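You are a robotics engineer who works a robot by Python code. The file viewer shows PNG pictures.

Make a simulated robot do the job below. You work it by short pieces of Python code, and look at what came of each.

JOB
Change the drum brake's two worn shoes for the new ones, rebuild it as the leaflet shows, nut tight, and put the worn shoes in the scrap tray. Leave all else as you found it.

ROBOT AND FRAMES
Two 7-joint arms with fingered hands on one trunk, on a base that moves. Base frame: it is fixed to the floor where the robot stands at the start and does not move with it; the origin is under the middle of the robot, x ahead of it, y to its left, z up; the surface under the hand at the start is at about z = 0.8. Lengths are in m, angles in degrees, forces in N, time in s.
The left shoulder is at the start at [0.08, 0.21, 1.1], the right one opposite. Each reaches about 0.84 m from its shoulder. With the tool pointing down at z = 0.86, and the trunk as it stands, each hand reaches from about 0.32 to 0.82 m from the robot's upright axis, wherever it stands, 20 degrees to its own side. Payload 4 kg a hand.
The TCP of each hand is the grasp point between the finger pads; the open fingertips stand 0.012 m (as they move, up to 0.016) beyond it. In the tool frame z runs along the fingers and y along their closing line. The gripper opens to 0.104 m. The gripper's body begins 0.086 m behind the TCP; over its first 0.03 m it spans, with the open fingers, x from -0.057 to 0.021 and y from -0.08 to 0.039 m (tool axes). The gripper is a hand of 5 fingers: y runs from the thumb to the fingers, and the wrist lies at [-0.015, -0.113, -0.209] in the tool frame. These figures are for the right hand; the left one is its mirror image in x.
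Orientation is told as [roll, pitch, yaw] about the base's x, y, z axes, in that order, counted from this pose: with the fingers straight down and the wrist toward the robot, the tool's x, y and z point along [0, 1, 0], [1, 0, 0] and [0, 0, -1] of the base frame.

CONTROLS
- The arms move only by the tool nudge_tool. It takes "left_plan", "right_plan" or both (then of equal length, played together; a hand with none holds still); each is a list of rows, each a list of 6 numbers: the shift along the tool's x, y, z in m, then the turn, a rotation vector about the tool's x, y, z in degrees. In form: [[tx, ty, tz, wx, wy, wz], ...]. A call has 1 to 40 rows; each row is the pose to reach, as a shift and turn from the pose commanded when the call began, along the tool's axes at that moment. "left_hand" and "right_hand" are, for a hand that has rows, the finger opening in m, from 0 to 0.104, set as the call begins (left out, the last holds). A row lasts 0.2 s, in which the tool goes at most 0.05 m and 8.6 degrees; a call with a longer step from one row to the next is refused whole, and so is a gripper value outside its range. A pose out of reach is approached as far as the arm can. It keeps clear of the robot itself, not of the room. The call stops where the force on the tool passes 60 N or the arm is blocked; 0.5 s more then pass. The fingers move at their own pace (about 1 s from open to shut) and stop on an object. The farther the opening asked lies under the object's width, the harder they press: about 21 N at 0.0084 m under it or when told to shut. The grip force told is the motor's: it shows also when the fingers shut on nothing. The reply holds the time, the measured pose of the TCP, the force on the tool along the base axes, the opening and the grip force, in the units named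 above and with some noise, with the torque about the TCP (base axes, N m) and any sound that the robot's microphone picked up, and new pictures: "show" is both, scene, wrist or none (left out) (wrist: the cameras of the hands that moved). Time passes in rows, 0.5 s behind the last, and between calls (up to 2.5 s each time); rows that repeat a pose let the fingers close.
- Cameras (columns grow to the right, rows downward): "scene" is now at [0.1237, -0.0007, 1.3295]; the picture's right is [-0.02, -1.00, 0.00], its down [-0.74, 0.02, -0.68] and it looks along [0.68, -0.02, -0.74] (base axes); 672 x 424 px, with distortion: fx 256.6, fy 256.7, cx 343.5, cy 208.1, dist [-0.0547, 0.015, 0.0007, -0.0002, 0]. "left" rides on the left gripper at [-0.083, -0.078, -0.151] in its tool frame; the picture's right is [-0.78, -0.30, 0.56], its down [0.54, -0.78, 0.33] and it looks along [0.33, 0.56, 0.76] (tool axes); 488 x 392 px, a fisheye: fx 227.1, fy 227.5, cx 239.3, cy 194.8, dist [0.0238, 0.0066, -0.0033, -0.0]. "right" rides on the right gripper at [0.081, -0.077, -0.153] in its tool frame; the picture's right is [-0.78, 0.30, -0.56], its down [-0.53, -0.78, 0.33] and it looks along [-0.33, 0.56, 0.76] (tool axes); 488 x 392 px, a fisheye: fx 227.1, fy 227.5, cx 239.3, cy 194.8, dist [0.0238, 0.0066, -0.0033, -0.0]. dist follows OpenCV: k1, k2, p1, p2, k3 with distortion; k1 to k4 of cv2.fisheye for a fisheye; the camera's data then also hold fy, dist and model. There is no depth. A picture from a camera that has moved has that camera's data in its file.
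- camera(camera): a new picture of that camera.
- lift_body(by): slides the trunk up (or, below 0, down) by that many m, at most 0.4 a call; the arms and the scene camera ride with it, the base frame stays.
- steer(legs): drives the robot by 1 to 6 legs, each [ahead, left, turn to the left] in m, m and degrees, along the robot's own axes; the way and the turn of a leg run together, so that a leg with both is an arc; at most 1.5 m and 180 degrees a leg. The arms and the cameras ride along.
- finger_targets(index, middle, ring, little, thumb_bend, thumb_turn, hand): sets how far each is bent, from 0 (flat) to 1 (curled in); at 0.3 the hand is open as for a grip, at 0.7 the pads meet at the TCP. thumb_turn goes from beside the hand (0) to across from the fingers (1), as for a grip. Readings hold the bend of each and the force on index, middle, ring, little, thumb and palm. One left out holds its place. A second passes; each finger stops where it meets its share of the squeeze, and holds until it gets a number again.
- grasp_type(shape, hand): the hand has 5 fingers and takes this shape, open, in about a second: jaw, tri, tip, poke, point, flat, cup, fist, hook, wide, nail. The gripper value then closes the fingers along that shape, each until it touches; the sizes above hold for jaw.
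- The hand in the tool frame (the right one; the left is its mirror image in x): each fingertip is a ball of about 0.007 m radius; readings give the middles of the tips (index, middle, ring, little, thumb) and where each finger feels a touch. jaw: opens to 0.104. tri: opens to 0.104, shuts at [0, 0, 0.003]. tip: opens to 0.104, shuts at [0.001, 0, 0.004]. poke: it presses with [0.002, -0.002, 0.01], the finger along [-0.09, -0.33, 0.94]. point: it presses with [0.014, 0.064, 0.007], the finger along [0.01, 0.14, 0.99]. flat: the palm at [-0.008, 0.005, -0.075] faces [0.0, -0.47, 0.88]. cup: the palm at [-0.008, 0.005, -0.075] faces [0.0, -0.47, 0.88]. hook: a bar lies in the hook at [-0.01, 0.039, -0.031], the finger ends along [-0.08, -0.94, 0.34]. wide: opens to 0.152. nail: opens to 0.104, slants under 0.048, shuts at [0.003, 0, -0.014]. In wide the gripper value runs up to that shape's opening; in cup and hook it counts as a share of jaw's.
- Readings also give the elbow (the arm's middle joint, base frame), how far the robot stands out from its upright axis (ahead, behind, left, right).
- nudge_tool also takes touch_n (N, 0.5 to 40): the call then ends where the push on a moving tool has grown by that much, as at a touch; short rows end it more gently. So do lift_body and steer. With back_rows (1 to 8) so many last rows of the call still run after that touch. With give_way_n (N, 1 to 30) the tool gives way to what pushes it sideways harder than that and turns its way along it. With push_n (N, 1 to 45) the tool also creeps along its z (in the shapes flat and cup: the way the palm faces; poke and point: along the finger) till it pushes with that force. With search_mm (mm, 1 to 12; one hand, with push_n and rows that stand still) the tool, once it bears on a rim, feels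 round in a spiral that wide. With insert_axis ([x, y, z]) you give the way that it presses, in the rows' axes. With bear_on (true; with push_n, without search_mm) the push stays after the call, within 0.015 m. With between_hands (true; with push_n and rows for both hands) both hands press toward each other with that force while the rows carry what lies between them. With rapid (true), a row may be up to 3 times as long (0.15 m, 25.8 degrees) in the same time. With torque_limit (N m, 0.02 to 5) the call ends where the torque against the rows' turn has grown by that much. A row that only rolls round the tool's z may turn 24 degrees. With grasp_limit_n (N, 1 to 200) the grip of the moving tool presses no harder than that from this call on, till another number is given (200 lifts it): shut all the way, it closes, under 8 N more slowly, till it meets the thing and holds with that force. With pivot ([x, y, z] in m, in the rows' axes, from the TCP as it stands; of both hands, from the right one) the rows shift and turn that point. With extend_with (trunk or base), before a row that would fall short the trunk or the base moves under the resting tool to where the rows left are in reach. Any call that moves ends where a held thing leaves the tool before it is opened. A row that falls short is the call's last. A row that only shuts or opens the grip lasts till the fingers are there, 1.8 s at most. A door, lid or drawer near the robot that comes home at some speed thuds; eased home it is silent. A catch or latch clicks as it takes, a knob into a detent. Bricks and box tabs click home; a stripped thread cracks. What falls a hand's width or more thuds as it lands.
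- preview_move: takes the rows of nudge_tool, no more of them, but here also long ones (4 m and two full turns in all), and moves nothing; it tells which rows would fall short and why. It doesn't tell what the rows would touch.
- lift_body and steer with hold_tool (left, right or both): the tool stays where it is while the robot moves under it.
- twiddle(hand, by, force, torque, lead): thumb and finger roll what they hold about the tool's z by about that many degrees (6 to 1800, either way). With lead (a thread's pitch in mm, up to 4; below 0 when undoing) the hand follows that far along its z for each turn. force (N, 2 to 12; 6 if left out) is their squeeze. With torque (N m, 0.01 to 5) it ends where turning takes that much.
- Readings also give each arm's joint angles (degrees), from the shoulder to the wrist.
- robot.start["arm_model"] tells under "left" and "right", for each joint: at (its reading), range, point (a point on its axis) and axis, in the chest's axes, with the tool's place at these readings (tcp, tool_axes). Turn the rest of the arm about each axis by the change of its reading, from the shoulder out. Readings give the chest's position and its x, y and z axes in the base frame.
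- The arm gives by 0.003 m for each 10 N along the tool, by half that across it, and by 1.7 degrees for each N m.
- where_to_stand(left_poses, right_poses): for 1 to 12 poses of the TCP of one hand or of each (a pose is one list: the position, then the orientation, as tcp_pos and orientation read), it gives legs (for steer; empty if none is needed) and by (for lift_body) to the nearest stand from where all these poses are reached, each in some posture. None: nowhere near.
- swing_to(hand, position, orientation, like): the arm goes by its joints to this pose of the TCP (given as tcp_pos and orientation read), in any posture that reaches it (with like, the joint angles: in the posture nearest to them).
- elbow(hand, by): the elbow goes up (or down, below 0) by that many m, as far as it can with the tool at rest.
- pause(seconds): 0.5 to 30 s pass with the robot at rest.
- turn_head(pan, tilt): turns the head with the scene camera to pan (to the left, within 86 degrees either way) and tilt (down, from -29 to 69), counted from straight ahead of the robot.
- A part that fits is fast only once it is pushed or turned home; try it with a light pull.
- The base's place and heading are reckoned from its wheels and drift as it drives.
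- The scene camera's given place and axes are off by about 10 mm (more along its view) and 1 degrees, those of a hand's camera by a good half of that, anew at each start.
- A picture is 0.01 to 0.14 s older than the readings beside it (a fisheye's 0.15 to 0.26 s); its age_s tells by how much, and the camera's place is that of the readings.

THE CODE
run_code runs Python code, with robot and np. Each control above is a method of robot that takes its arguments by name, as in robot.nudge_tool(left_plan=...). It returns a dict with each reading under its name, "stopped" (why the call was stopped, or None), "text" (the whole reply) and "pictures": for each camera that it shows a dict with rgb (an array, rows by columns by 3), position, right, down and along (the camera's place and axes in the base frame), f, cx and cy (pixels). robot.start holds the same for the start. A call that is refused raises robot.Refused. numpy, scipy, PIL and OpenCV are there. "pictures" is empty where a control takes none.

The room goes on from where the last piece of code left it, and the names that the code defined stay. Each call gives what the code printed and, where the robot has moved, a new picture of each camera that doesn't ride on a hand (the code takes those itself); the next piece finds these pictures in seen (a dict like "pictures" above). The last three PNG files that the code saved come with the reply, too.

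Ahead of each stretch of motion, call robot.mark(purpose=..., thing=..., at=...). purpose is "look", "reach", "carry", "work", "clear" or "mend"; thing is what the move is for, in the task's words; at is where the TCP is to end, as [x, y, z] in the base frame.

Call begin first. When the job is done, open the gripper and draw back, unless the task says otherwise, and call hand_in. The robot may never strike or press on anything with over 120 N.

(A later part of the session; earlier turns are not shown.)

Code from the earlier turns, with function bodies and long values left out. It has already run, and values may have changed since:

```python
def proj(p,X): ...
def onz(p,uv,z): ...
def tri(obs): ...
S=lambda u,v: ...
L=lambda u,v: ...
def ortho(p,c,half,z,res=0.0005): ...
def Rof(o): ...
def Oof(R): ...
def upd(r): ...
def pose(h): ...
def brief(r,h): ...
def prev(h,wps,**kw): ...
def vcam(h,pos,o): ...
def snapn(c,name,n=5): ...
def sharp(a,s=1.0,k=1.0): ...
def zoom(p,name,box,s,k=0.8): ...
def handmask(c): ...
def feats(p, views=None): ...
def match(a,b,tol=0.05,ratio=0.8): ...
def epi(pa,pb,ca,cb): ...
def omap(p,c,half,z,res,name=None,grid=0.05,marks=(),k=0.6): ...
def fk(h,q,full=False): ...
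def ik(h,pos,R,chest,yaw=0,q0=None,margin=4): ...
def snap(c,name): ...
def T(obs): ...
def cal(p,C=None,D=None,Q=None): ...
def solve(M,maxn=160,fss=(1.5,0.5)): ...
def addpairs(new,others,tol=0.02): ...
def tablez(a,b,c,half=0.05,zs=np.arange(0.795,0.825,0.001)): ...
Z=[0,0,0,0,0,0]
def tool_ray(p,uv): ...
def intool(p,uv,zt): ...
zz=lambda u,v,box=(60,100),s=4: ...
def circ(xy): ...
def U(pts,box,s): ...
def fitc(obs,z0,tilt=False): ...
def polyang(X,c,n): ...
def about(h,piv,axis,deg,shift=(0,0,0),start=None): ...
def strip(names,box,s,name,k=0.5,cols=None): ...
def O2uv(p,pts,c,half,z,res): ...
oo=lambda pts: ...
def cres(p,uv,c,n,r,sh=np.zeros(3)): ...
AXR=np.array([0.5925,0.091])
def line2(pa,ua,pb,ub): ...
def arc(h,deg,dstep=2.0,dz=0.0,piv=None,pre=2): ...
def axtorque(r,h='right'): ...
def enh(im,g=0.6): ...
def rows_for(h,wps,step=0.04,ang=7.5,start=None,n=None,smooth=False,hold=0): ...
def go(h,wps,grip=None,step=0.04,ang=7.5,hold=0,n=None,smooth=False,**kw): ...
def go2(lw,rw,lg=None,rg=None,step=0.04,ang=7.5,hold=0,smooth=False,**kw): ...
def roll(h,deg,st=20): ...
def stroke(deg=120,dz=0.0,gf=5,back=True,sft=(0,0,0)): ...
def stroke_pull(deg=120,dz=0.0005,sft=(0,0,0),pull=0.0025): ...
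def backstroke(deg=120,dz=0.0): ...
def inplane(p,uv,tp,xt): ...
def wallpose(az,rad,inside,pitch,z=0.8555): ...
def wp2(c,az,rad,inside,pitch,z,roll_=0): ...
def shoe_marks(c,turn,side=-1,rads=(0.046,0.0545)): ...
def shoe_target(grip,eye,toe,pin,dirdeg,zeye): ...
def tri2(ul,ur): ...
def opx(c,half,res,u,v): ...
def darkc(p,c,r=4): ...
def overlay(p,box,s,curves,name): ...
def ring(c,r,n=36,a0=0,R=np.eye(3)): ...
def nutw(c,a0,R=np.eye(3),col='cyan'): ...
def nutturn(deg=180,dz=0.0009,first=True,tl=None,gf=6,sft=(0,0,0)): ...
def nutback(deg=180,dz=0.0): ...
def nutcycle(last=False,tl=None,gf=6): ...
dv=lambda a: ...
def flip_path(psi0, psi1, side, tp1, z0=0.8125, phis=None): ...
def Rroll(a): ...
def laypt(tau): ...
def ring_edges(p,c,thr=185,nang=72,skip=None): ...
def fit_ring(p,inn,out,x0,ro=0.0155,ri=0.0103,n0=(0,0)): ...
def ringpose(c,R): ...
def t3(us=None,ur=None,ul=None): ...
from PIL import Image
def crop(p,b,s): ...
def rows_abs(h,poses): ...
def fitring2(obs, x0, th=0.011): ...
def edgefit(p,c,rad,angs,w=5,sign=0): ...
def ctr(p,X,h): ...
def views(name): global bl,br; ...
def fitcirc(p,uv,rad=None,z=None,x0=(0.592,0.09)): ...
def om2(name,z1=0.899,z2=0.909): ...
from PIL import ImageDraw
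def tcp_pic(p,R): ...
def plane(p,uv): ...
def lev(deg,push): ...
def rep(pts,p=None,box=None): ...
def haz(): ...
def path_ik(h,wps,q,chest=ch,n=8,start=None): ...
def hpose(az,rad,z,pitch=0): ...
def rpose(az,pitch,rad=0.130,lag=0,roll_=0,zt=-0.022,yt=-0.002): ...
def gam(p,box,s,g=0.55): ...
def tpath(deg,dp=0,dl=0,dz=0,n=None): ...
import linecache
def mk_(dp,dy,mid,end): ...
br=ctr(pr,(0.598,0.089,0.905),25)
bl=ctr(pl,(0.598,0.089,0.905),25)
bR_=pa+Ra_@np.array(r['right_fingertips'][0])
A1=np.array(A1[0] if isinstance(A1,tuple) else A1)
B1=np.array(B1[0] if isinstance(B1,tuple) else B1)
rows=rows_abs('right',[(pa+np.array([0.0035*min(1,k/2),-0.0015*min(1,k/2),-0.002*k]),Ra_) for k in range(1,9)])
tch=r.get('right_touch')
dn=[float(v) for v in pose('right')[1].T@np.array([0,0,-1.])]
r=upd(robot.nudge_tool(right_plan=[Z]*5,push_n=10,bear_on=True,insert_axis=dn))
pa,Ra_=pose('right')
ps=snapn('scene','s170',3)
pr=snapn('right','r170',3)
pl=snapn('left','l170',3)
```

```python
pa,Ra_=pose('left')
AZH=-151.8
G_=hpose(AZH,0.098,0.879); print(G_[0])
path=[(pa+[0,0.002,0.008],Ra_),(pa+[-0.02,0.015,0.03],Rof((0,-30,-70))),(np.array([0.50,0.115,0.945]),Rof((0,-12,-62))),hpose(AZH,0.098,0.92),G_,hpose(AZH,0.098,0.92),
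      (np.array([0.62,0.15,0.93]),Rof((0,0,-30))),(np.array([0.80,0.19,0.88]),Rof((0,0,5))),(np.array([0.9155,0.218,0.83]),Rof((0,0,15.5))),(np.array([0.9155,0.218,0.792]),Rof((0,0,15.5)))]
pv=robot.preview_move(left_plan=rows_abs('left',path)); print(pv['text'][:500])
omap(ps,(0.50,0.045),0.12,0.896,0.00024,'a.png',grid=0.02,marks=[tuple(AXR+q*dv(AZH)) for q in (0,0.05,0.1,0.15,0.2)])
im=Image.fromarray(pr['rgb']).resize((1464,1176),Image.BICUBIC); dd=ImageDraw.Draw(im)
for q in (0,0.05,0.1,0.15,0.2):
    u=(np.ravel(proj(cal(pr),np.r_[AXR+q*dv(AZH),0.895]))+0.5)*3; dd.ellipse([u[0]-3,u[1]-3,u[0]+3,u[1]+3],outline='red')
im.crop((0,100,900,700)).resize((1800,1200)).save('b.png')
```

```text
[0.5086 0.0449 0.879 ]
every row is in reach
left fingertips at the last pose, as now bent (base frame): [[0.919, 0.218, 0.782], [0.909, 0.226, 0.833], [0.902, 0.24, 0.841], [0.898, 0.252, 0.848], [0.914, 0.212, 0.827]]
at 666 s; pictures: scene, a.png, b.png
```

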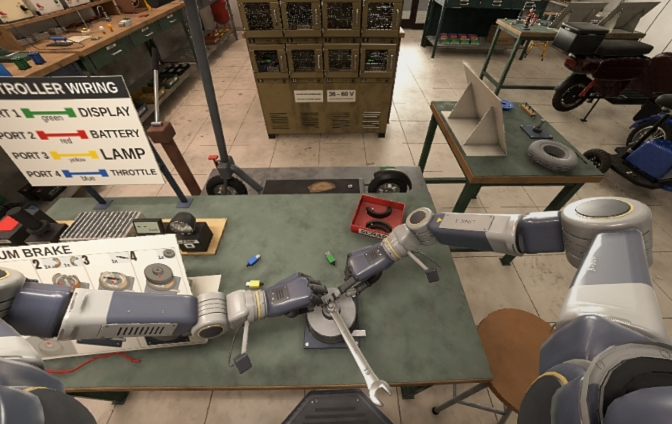

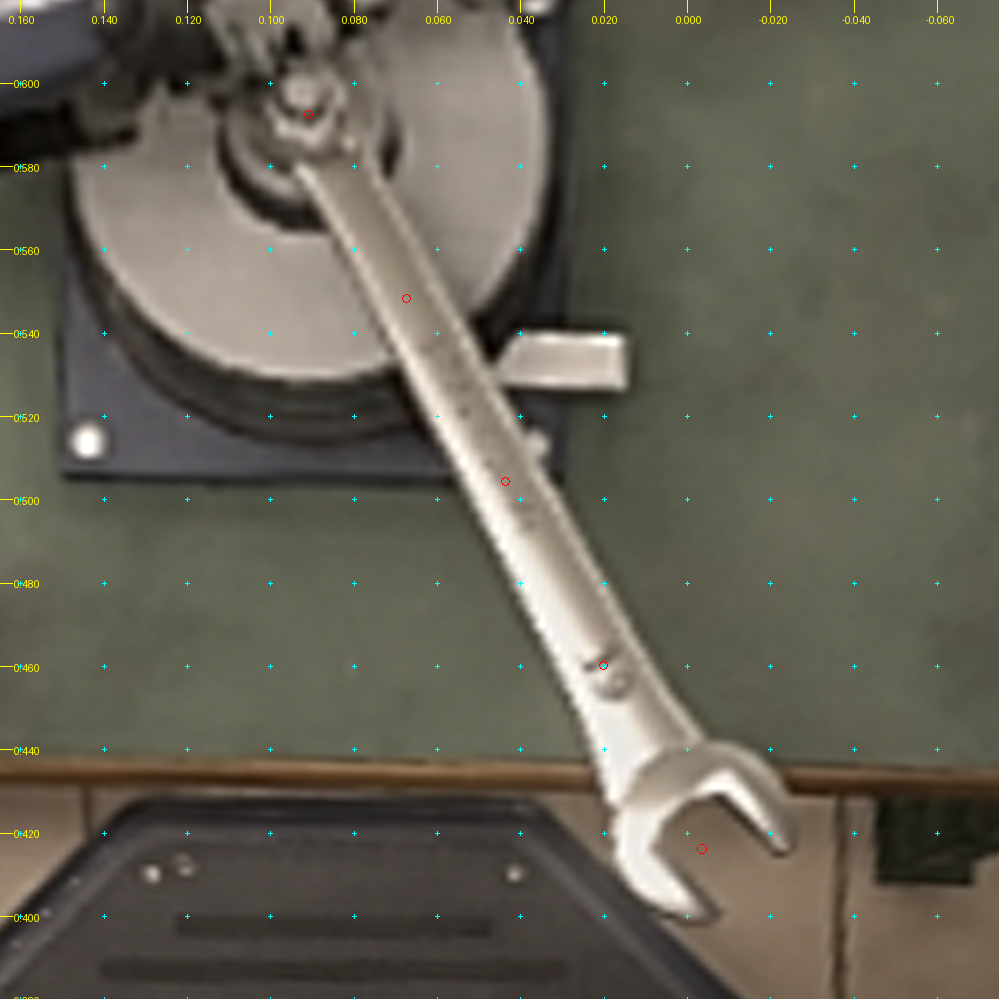

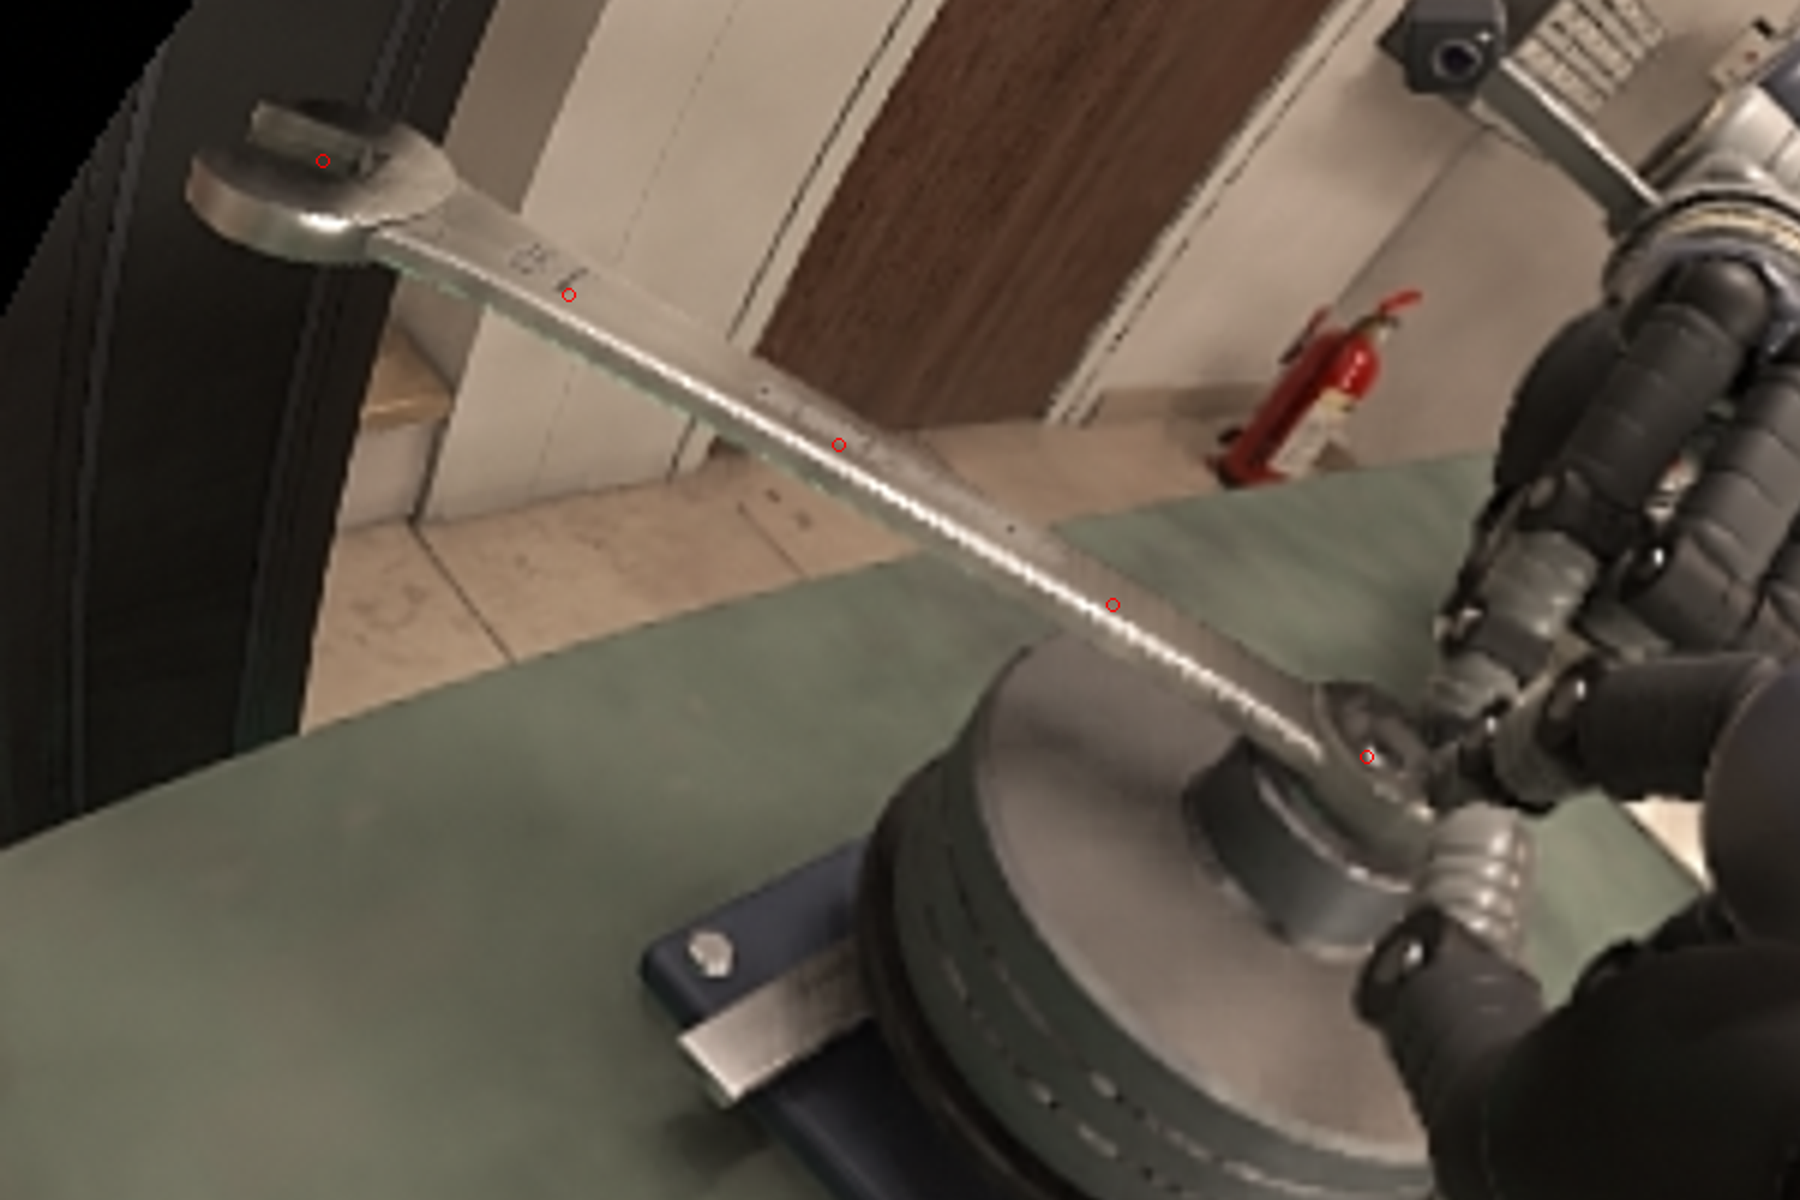

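```python
pa,Ra_=pose('left')
robot.mark(purpose='reach',thing='spanner',at=[0.5086,0.0449,0.88])
r=upd(robot.nudge_tool(left_plan=rows_abs('left',[(pa+np.array([0,0.001,0.0045])*k,Ra_) for k in (1,2)]))); brief(r,'left'); brief(r,'right')
pr0=pr; pr=snapn('right','r171',3); pl=snapn('left','l171',3)
w=Image.new('RGB',(1800,600))
for i,P_ in enumerate((pr0,pr)):
    w.paste(Image.fromarray(P_['rgb']).crop((0,33,300,233)).resize((900,600),Image.BICUBIC),(i*900,0))
w.save('b.png')
```

```text
left t 668.0 stop: None | p [0.5977, 0.1098, 0.9101] o [0.1, -37.3, -71.9] F [-0.9, -0.3, 0.7] M [-0.01, 0.03, -0.05] gap 0.0 gf 0.1 ff [0.7, 0.0, 0.1, 0.0, 0.0, 0.0]
    left joints allow a turn about the tool's z of: [250.0, -30.0]
right t 668.0 stop: None | p [0.6428, 0.0362, 0.8824] o [0.5, -21.4, 109.7] F [0.3, -1.6, 10.0] M [0.52, 0.37, 0.01] gap 0.0 gf 0.1 ff [10.5, 0.1, 0.1, 0.0, 0.0, 0.0]
    left joints allow a turn about the tool's z of: [250.0, -30.0]
at 668 s; pictures: scene, b.png
```

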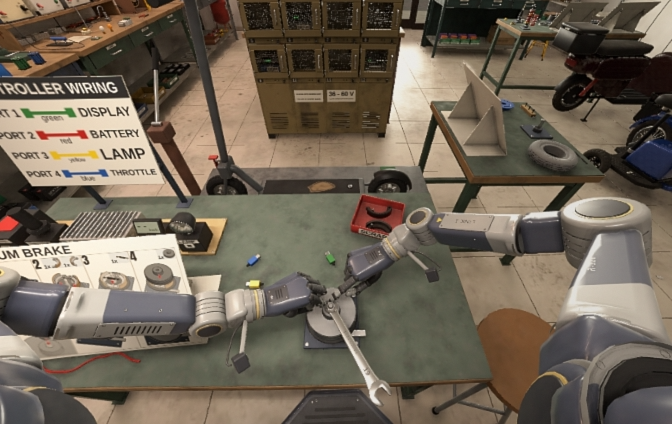

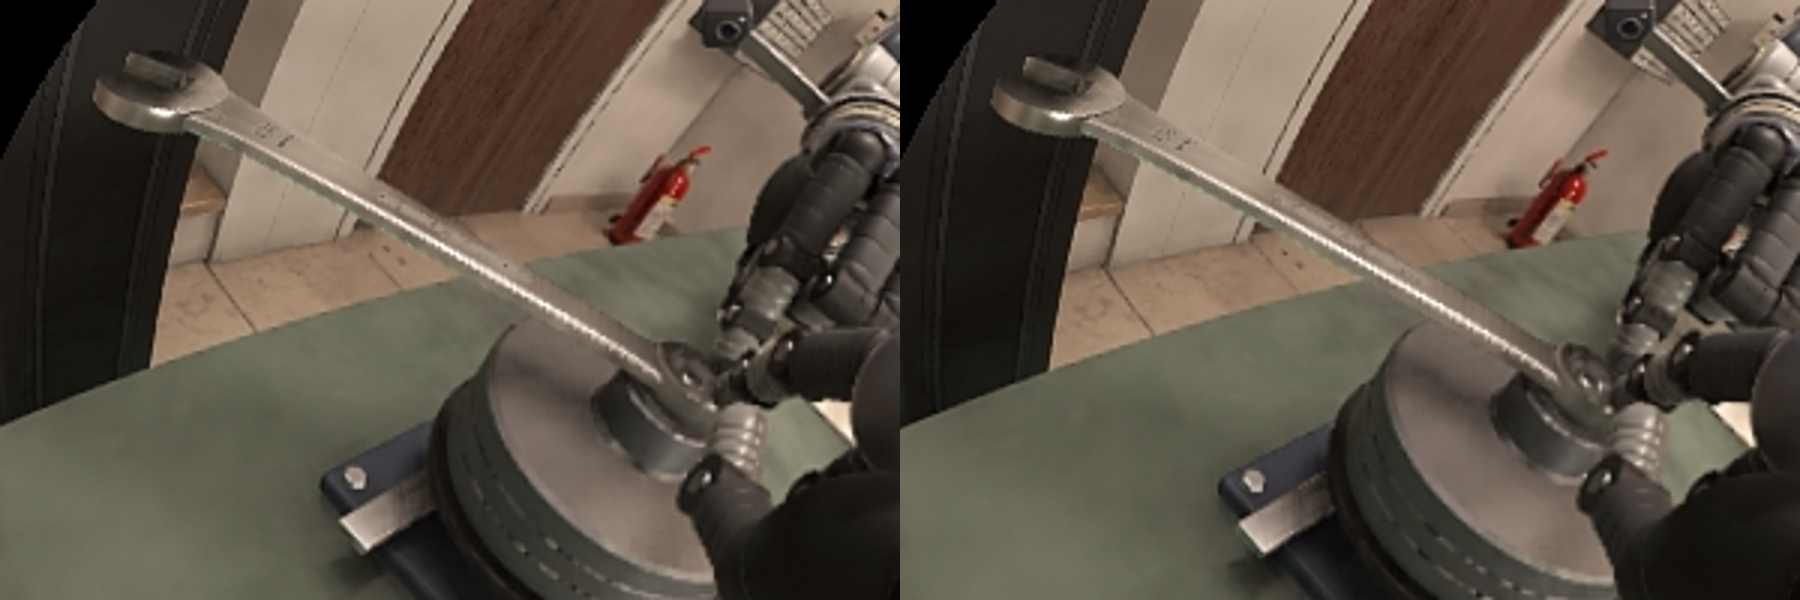

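```python
pa,Ra_=pose('left')
robot.mark(purpose='reach',thing='spanner',at=[0.5086,0.0449,0.88])
r=go('left',[(pa+[-0.001,0.004,0.010],Ra_),(pa+[-0.025,0.012,0.025],(0,-30,-70)),((0.505,0.10,0.94),(0,-10,-62))],step=0.02,ang=6,smooth=True)
if not r['stopped']:
    r=upd(robot.grasp_type(shape='nail',hand='left')); brief(r,'left')
    r=go('left',[hpose(AZH,0.098,0.925),hpose(AZH,0.098,0.912)],grip=0.032,step=0.015,ang=4,smooth=True); brief(r,'right')
print(r['left_fingertips'])
ps=snapn('scene','s172',2); pr=snapn('right','r172',3); pl=snapn('left','l172',3)
views('v172')
```

```text
left t 670.3 stop: None | p [0.5054, 0.1007, 0.938] o [0.2, -10.0, -62.0] F [-0.4, -0.2, 0.2] M [0.0, 0.02, 0.01] gap 0.0 gf 0.1 ff [0.1, 0.0, 0.0, 0.0, 0.0, 0.1]
    left joints allow a turn about the tool's z of: [280.0, -80.0]
left t 671.2 stop: None | p [0.5054, 0.1009, 0.9379] o [0.2, -9.9, -62.0] F [-0.1, 1.2, 0.2] M [0.0, 0.0, -0.03] gap 0.0953 gf 0.1 ff [0.1, 0.0, 0.0, 0.0, 0.0, 0.1]
left t 673.6 stop: None | p [0.5077, 0.0427, 0.9144] o [-0.2, 0.2, -62.0] F [-1.1, 0.0, -0.5] M [0.0, 0.02, 0.03] gap 0.032 gf 0.1 ff [0.0, 0.1, 0.0, 0.1, 0.0, 0.1]
    left joints allow a turn about the tool's z of: [20.0, -110.0]
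right t 673.6 stop: None | p [0.6405, 0.0354, 0.8842] o [0.1, -21.3, 109.7] F [-0.8, 1.4, 10.3] M [0.51, 0.33, -0.05] gap 0.0959 gf 0.2 ff [9.8, 0.0, 0.1, 0.1, 0.1, 0.0]
    left joints allow a turn about the tool's z of: [20.0, -110.0]
[[-0.002, 0.0227, -0.0129], [0.0088, -0.0031, -0.0464], [0.0249, -0.0068, -0.0549], [0.0367, -0.0072, -0.0615], [-0.002, -0.0245, -0.0151]]
at 674 s; pictures: scene, v172_z.png, v172_w.png
```

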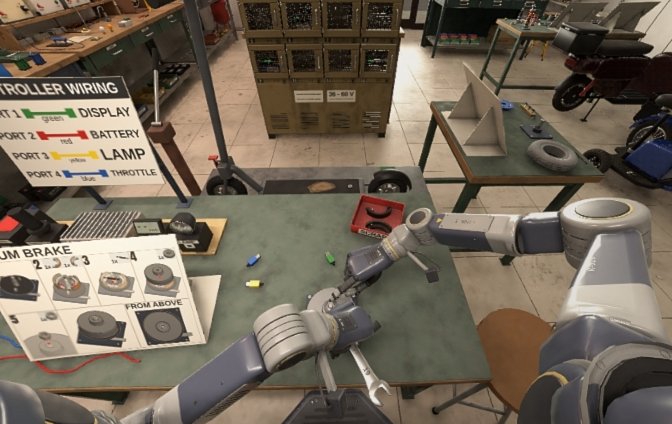

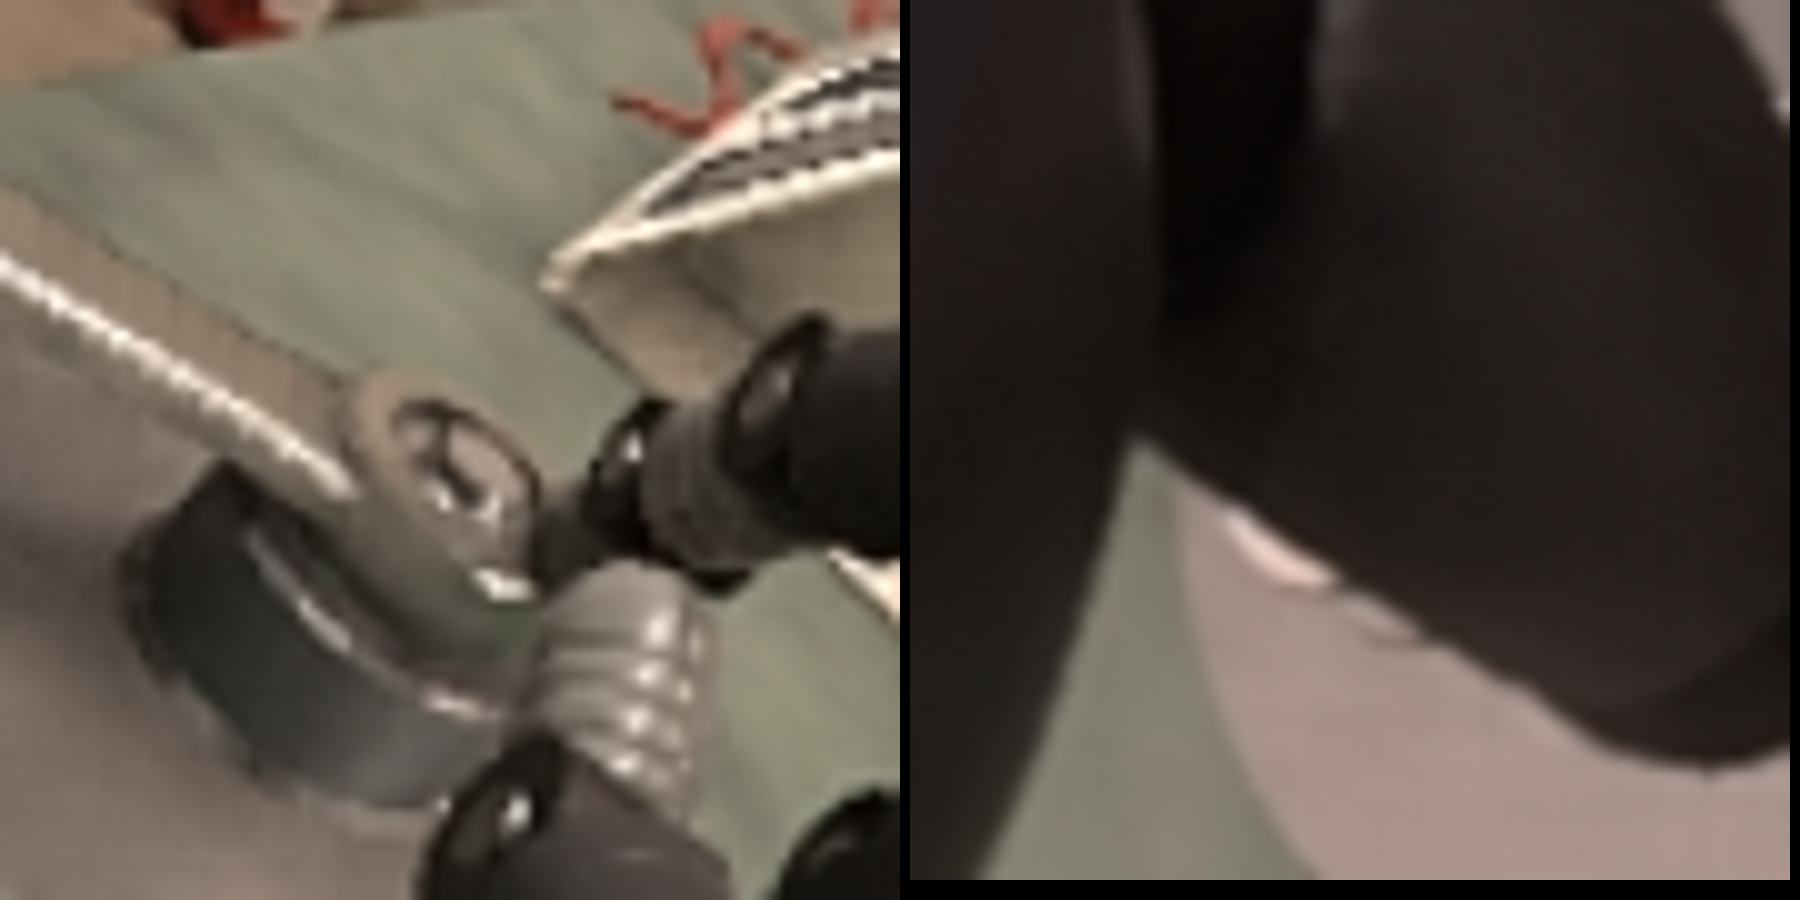

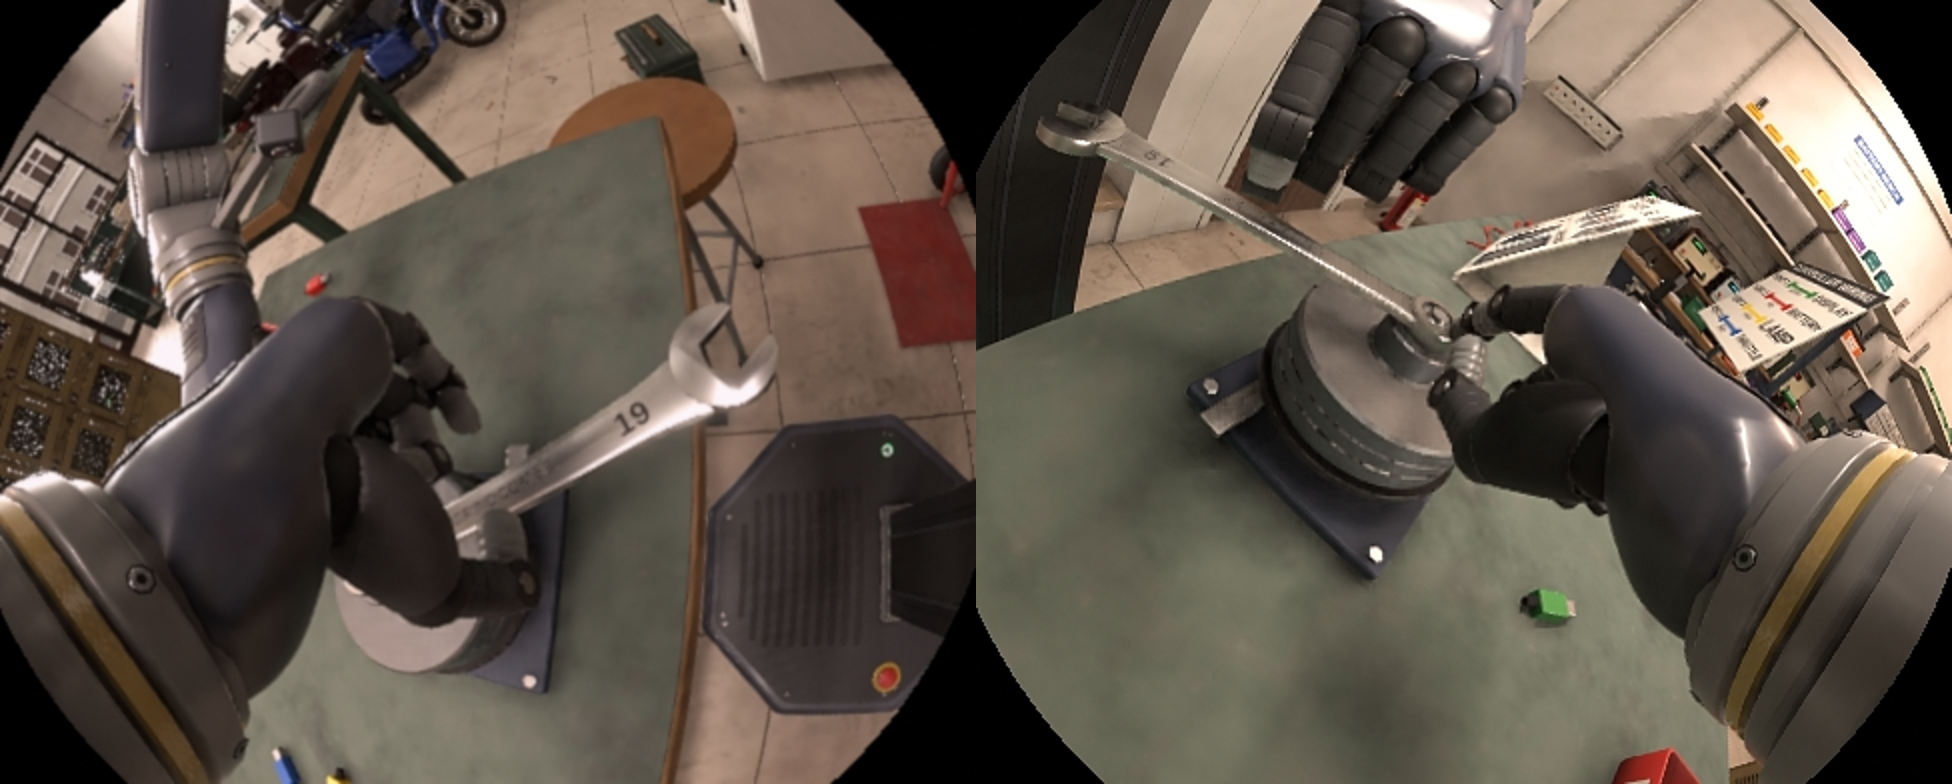

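```python
pa,Ra_=pose('left'); ft=[pa+Ra_@np.array(r['left_fingertips'][i]) for i in (0,4)]; print(ft)
off=np.array([0.0018,-0.0008,0.002])
omap(pl,(0.49,0.035),0.06,0.896,0.00012,'a.png',grid=0.01,marks=[tuple((f_-off)[:2]) for f_ in ft]+[tuple(AXR+q*dv(AZH))+(0.0005,) for q in (0.07,0.09,0.11,0.13,0.15)])
im=Image.fromarray(pr['rgb']).crop((90,40,230,160)).resize((1400,1200),Image.BICUBIC); dd=ImageDraw.Draw(im)
for X_,c_ in [(np.r_[AXR+q*dv(AZH),0.895],'red') for q in (0.08,0.1,0.12)]+[(ft[0],'cyan'),(ft[1],'yellow')]:
    u=(np.ravel(proj(cal(pr),X_))+0.5-[90,40])*10; dd.ellipse([u[0]-5,u[1]-5,u[0]+5,u[1]+5],outline=c_)
im.save('b.png')
# open-end position by triangulation
print(T([(pl,U((748,362),(0,0),2)),(pr,U((1075-976,113),(0,0),2))]))
```

```text
[array([0.5167, 0.0217, 0.9272]), array([0.4945, 0.0634, 0.9296])]
(array([ 0.408 , -0.0019,  0.894 ]), [array([ 1., -2.]), array([1.4, 0.9])])
at 674 s; pictures: a.png, b.png
```

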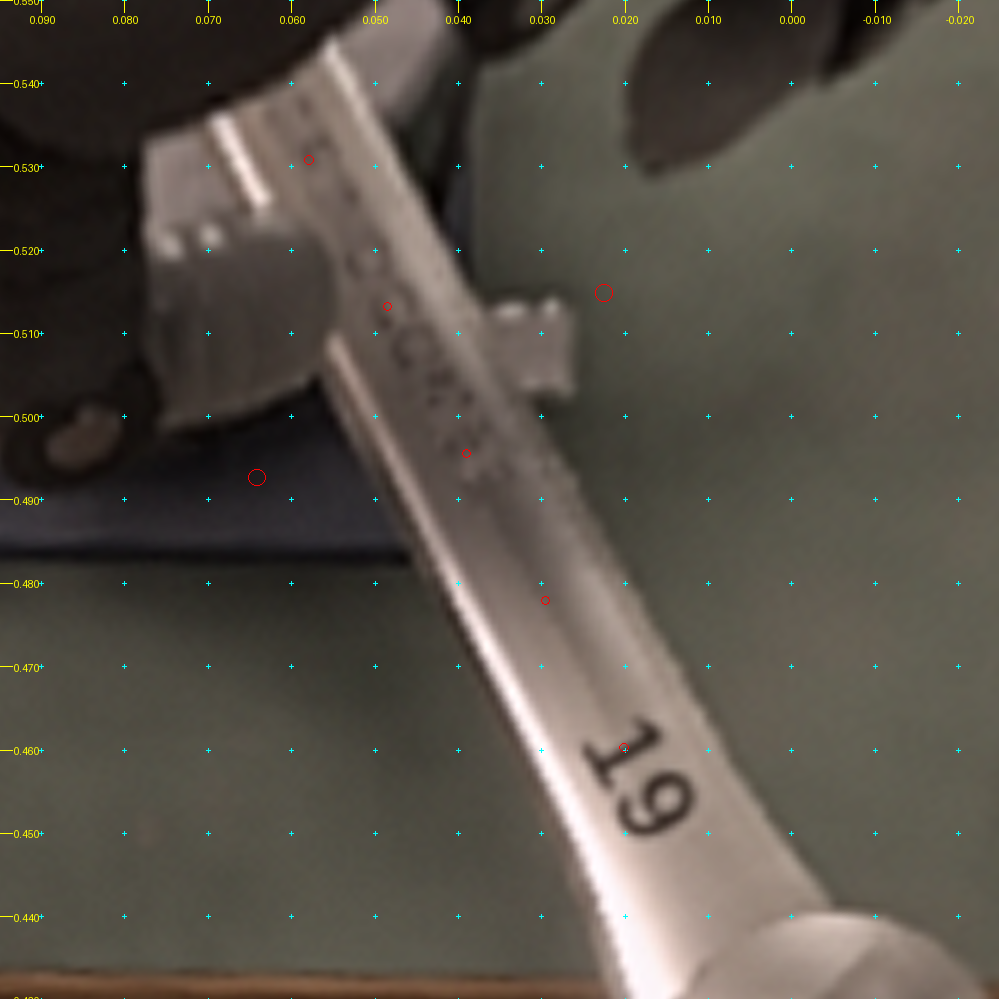

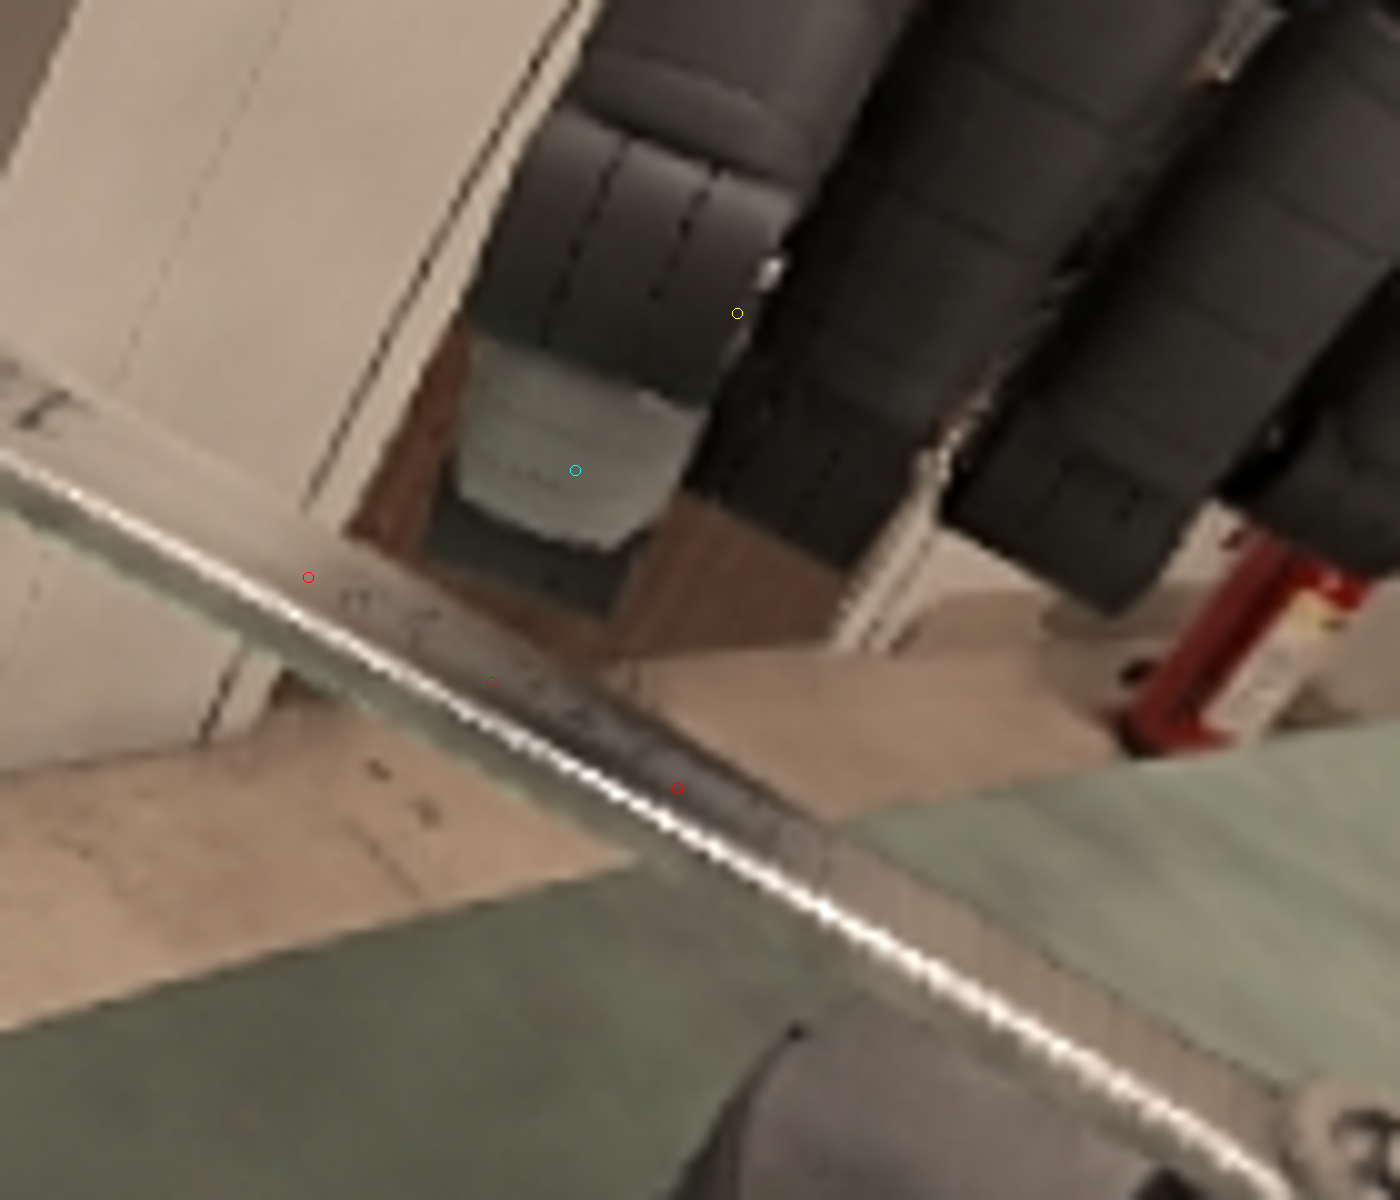

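```python
pl_hi=pl
pa,Ra_=pose('left')
r=go('left',[(pa+[0.0006,0.0004,-0.0335],Ra_)],step=0.005,touch_n=2.5); brief(r,'right'); print(r['left_fingertips'],r.get('left_touch'))
pr=snapn('right','r173',4); pl=snapn('left','l173',4)
pa,Ra_=pose('left'); ft=[pa+Ra_@np.array(r['left_fingertips'][i]) for i in (0,4)]; print(ft)
a=omap(pl,(0.49,0.035),0.045,0.896,0.0001,grid=0.01,marks=[tuple((f_-off)[:2]) for f_ in ft]); b=omap(pl_hi,(0.49,0.035),0.045,0.896,0.0001,grid=0.01)
w=Image.new('RGB',(1800,900)); w.paste(a,(0,0)); w.paste(b,(900,0)); w.save('a.png')
im=Image.fromarray(pr['rgb']).crop((90,60,210,160)).resize((1440,1200),Image.BICUBIC); dd=ImageDraw.Draw(im)
for X_,c_ in [(np.r_[AXR+q*dv(AZH),0.895],'red') for q in (0.08,0.1,0.12)]+[(ft[0],'cyan'),(ft[1],'yellow')]:
    u=(np.ravel(proj(cal(pr),X_))+0.5-[90,60])*12; dd.ellipse([u[0]-5,u[1]-5,u[0]+5,u[1]+5],outline=c_)
im.save('b.png')
zoom(pl,'c.png',(180,160,340,310),7)
```

```text
left t 675.4 stop: None | p [0.509, 0.0435, 0.8807] o [-0.2, 0.2, -62.0] F [0.2, 0.1, 0.9] M [0.01, 0.01, 0.0] gap 0.0319 gf 0.1 ff [0.1, 0.1, 0.1, 0.0, 0.0, 0.0]
    left joints allow a turn about the tool's z of: [220.0, -130.0]
right t 675.4 stop: None | p [0.6406, 0.0352, 0.8843] o [0.2, -21.5, 109.6] F [0.1, 0.3, 10.5] M [0.51, 0.36, -0.01] gap 0.0 gf 0.1 ff [10.4, 0.1, 0.0, 0.1, 0.0, 0.0]
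    left joints allow a turn about the tool's z of: [220.0, -130.0]
[[-0.002, 0.0227, -0.0129], [0.0088, -0.0031, -0.0464], [0.0251, -0.0066, -0.0557], [0.0367, -0.0072, -0.0615], [-0.002, -0.0245, -0.0151]] None
[array([0.518 , 0.0225, 0.8935]), array([0.4958, 0.0642, 0.8959])]
at 675 s; pictures: scene, a.png, b.png, c.png
```

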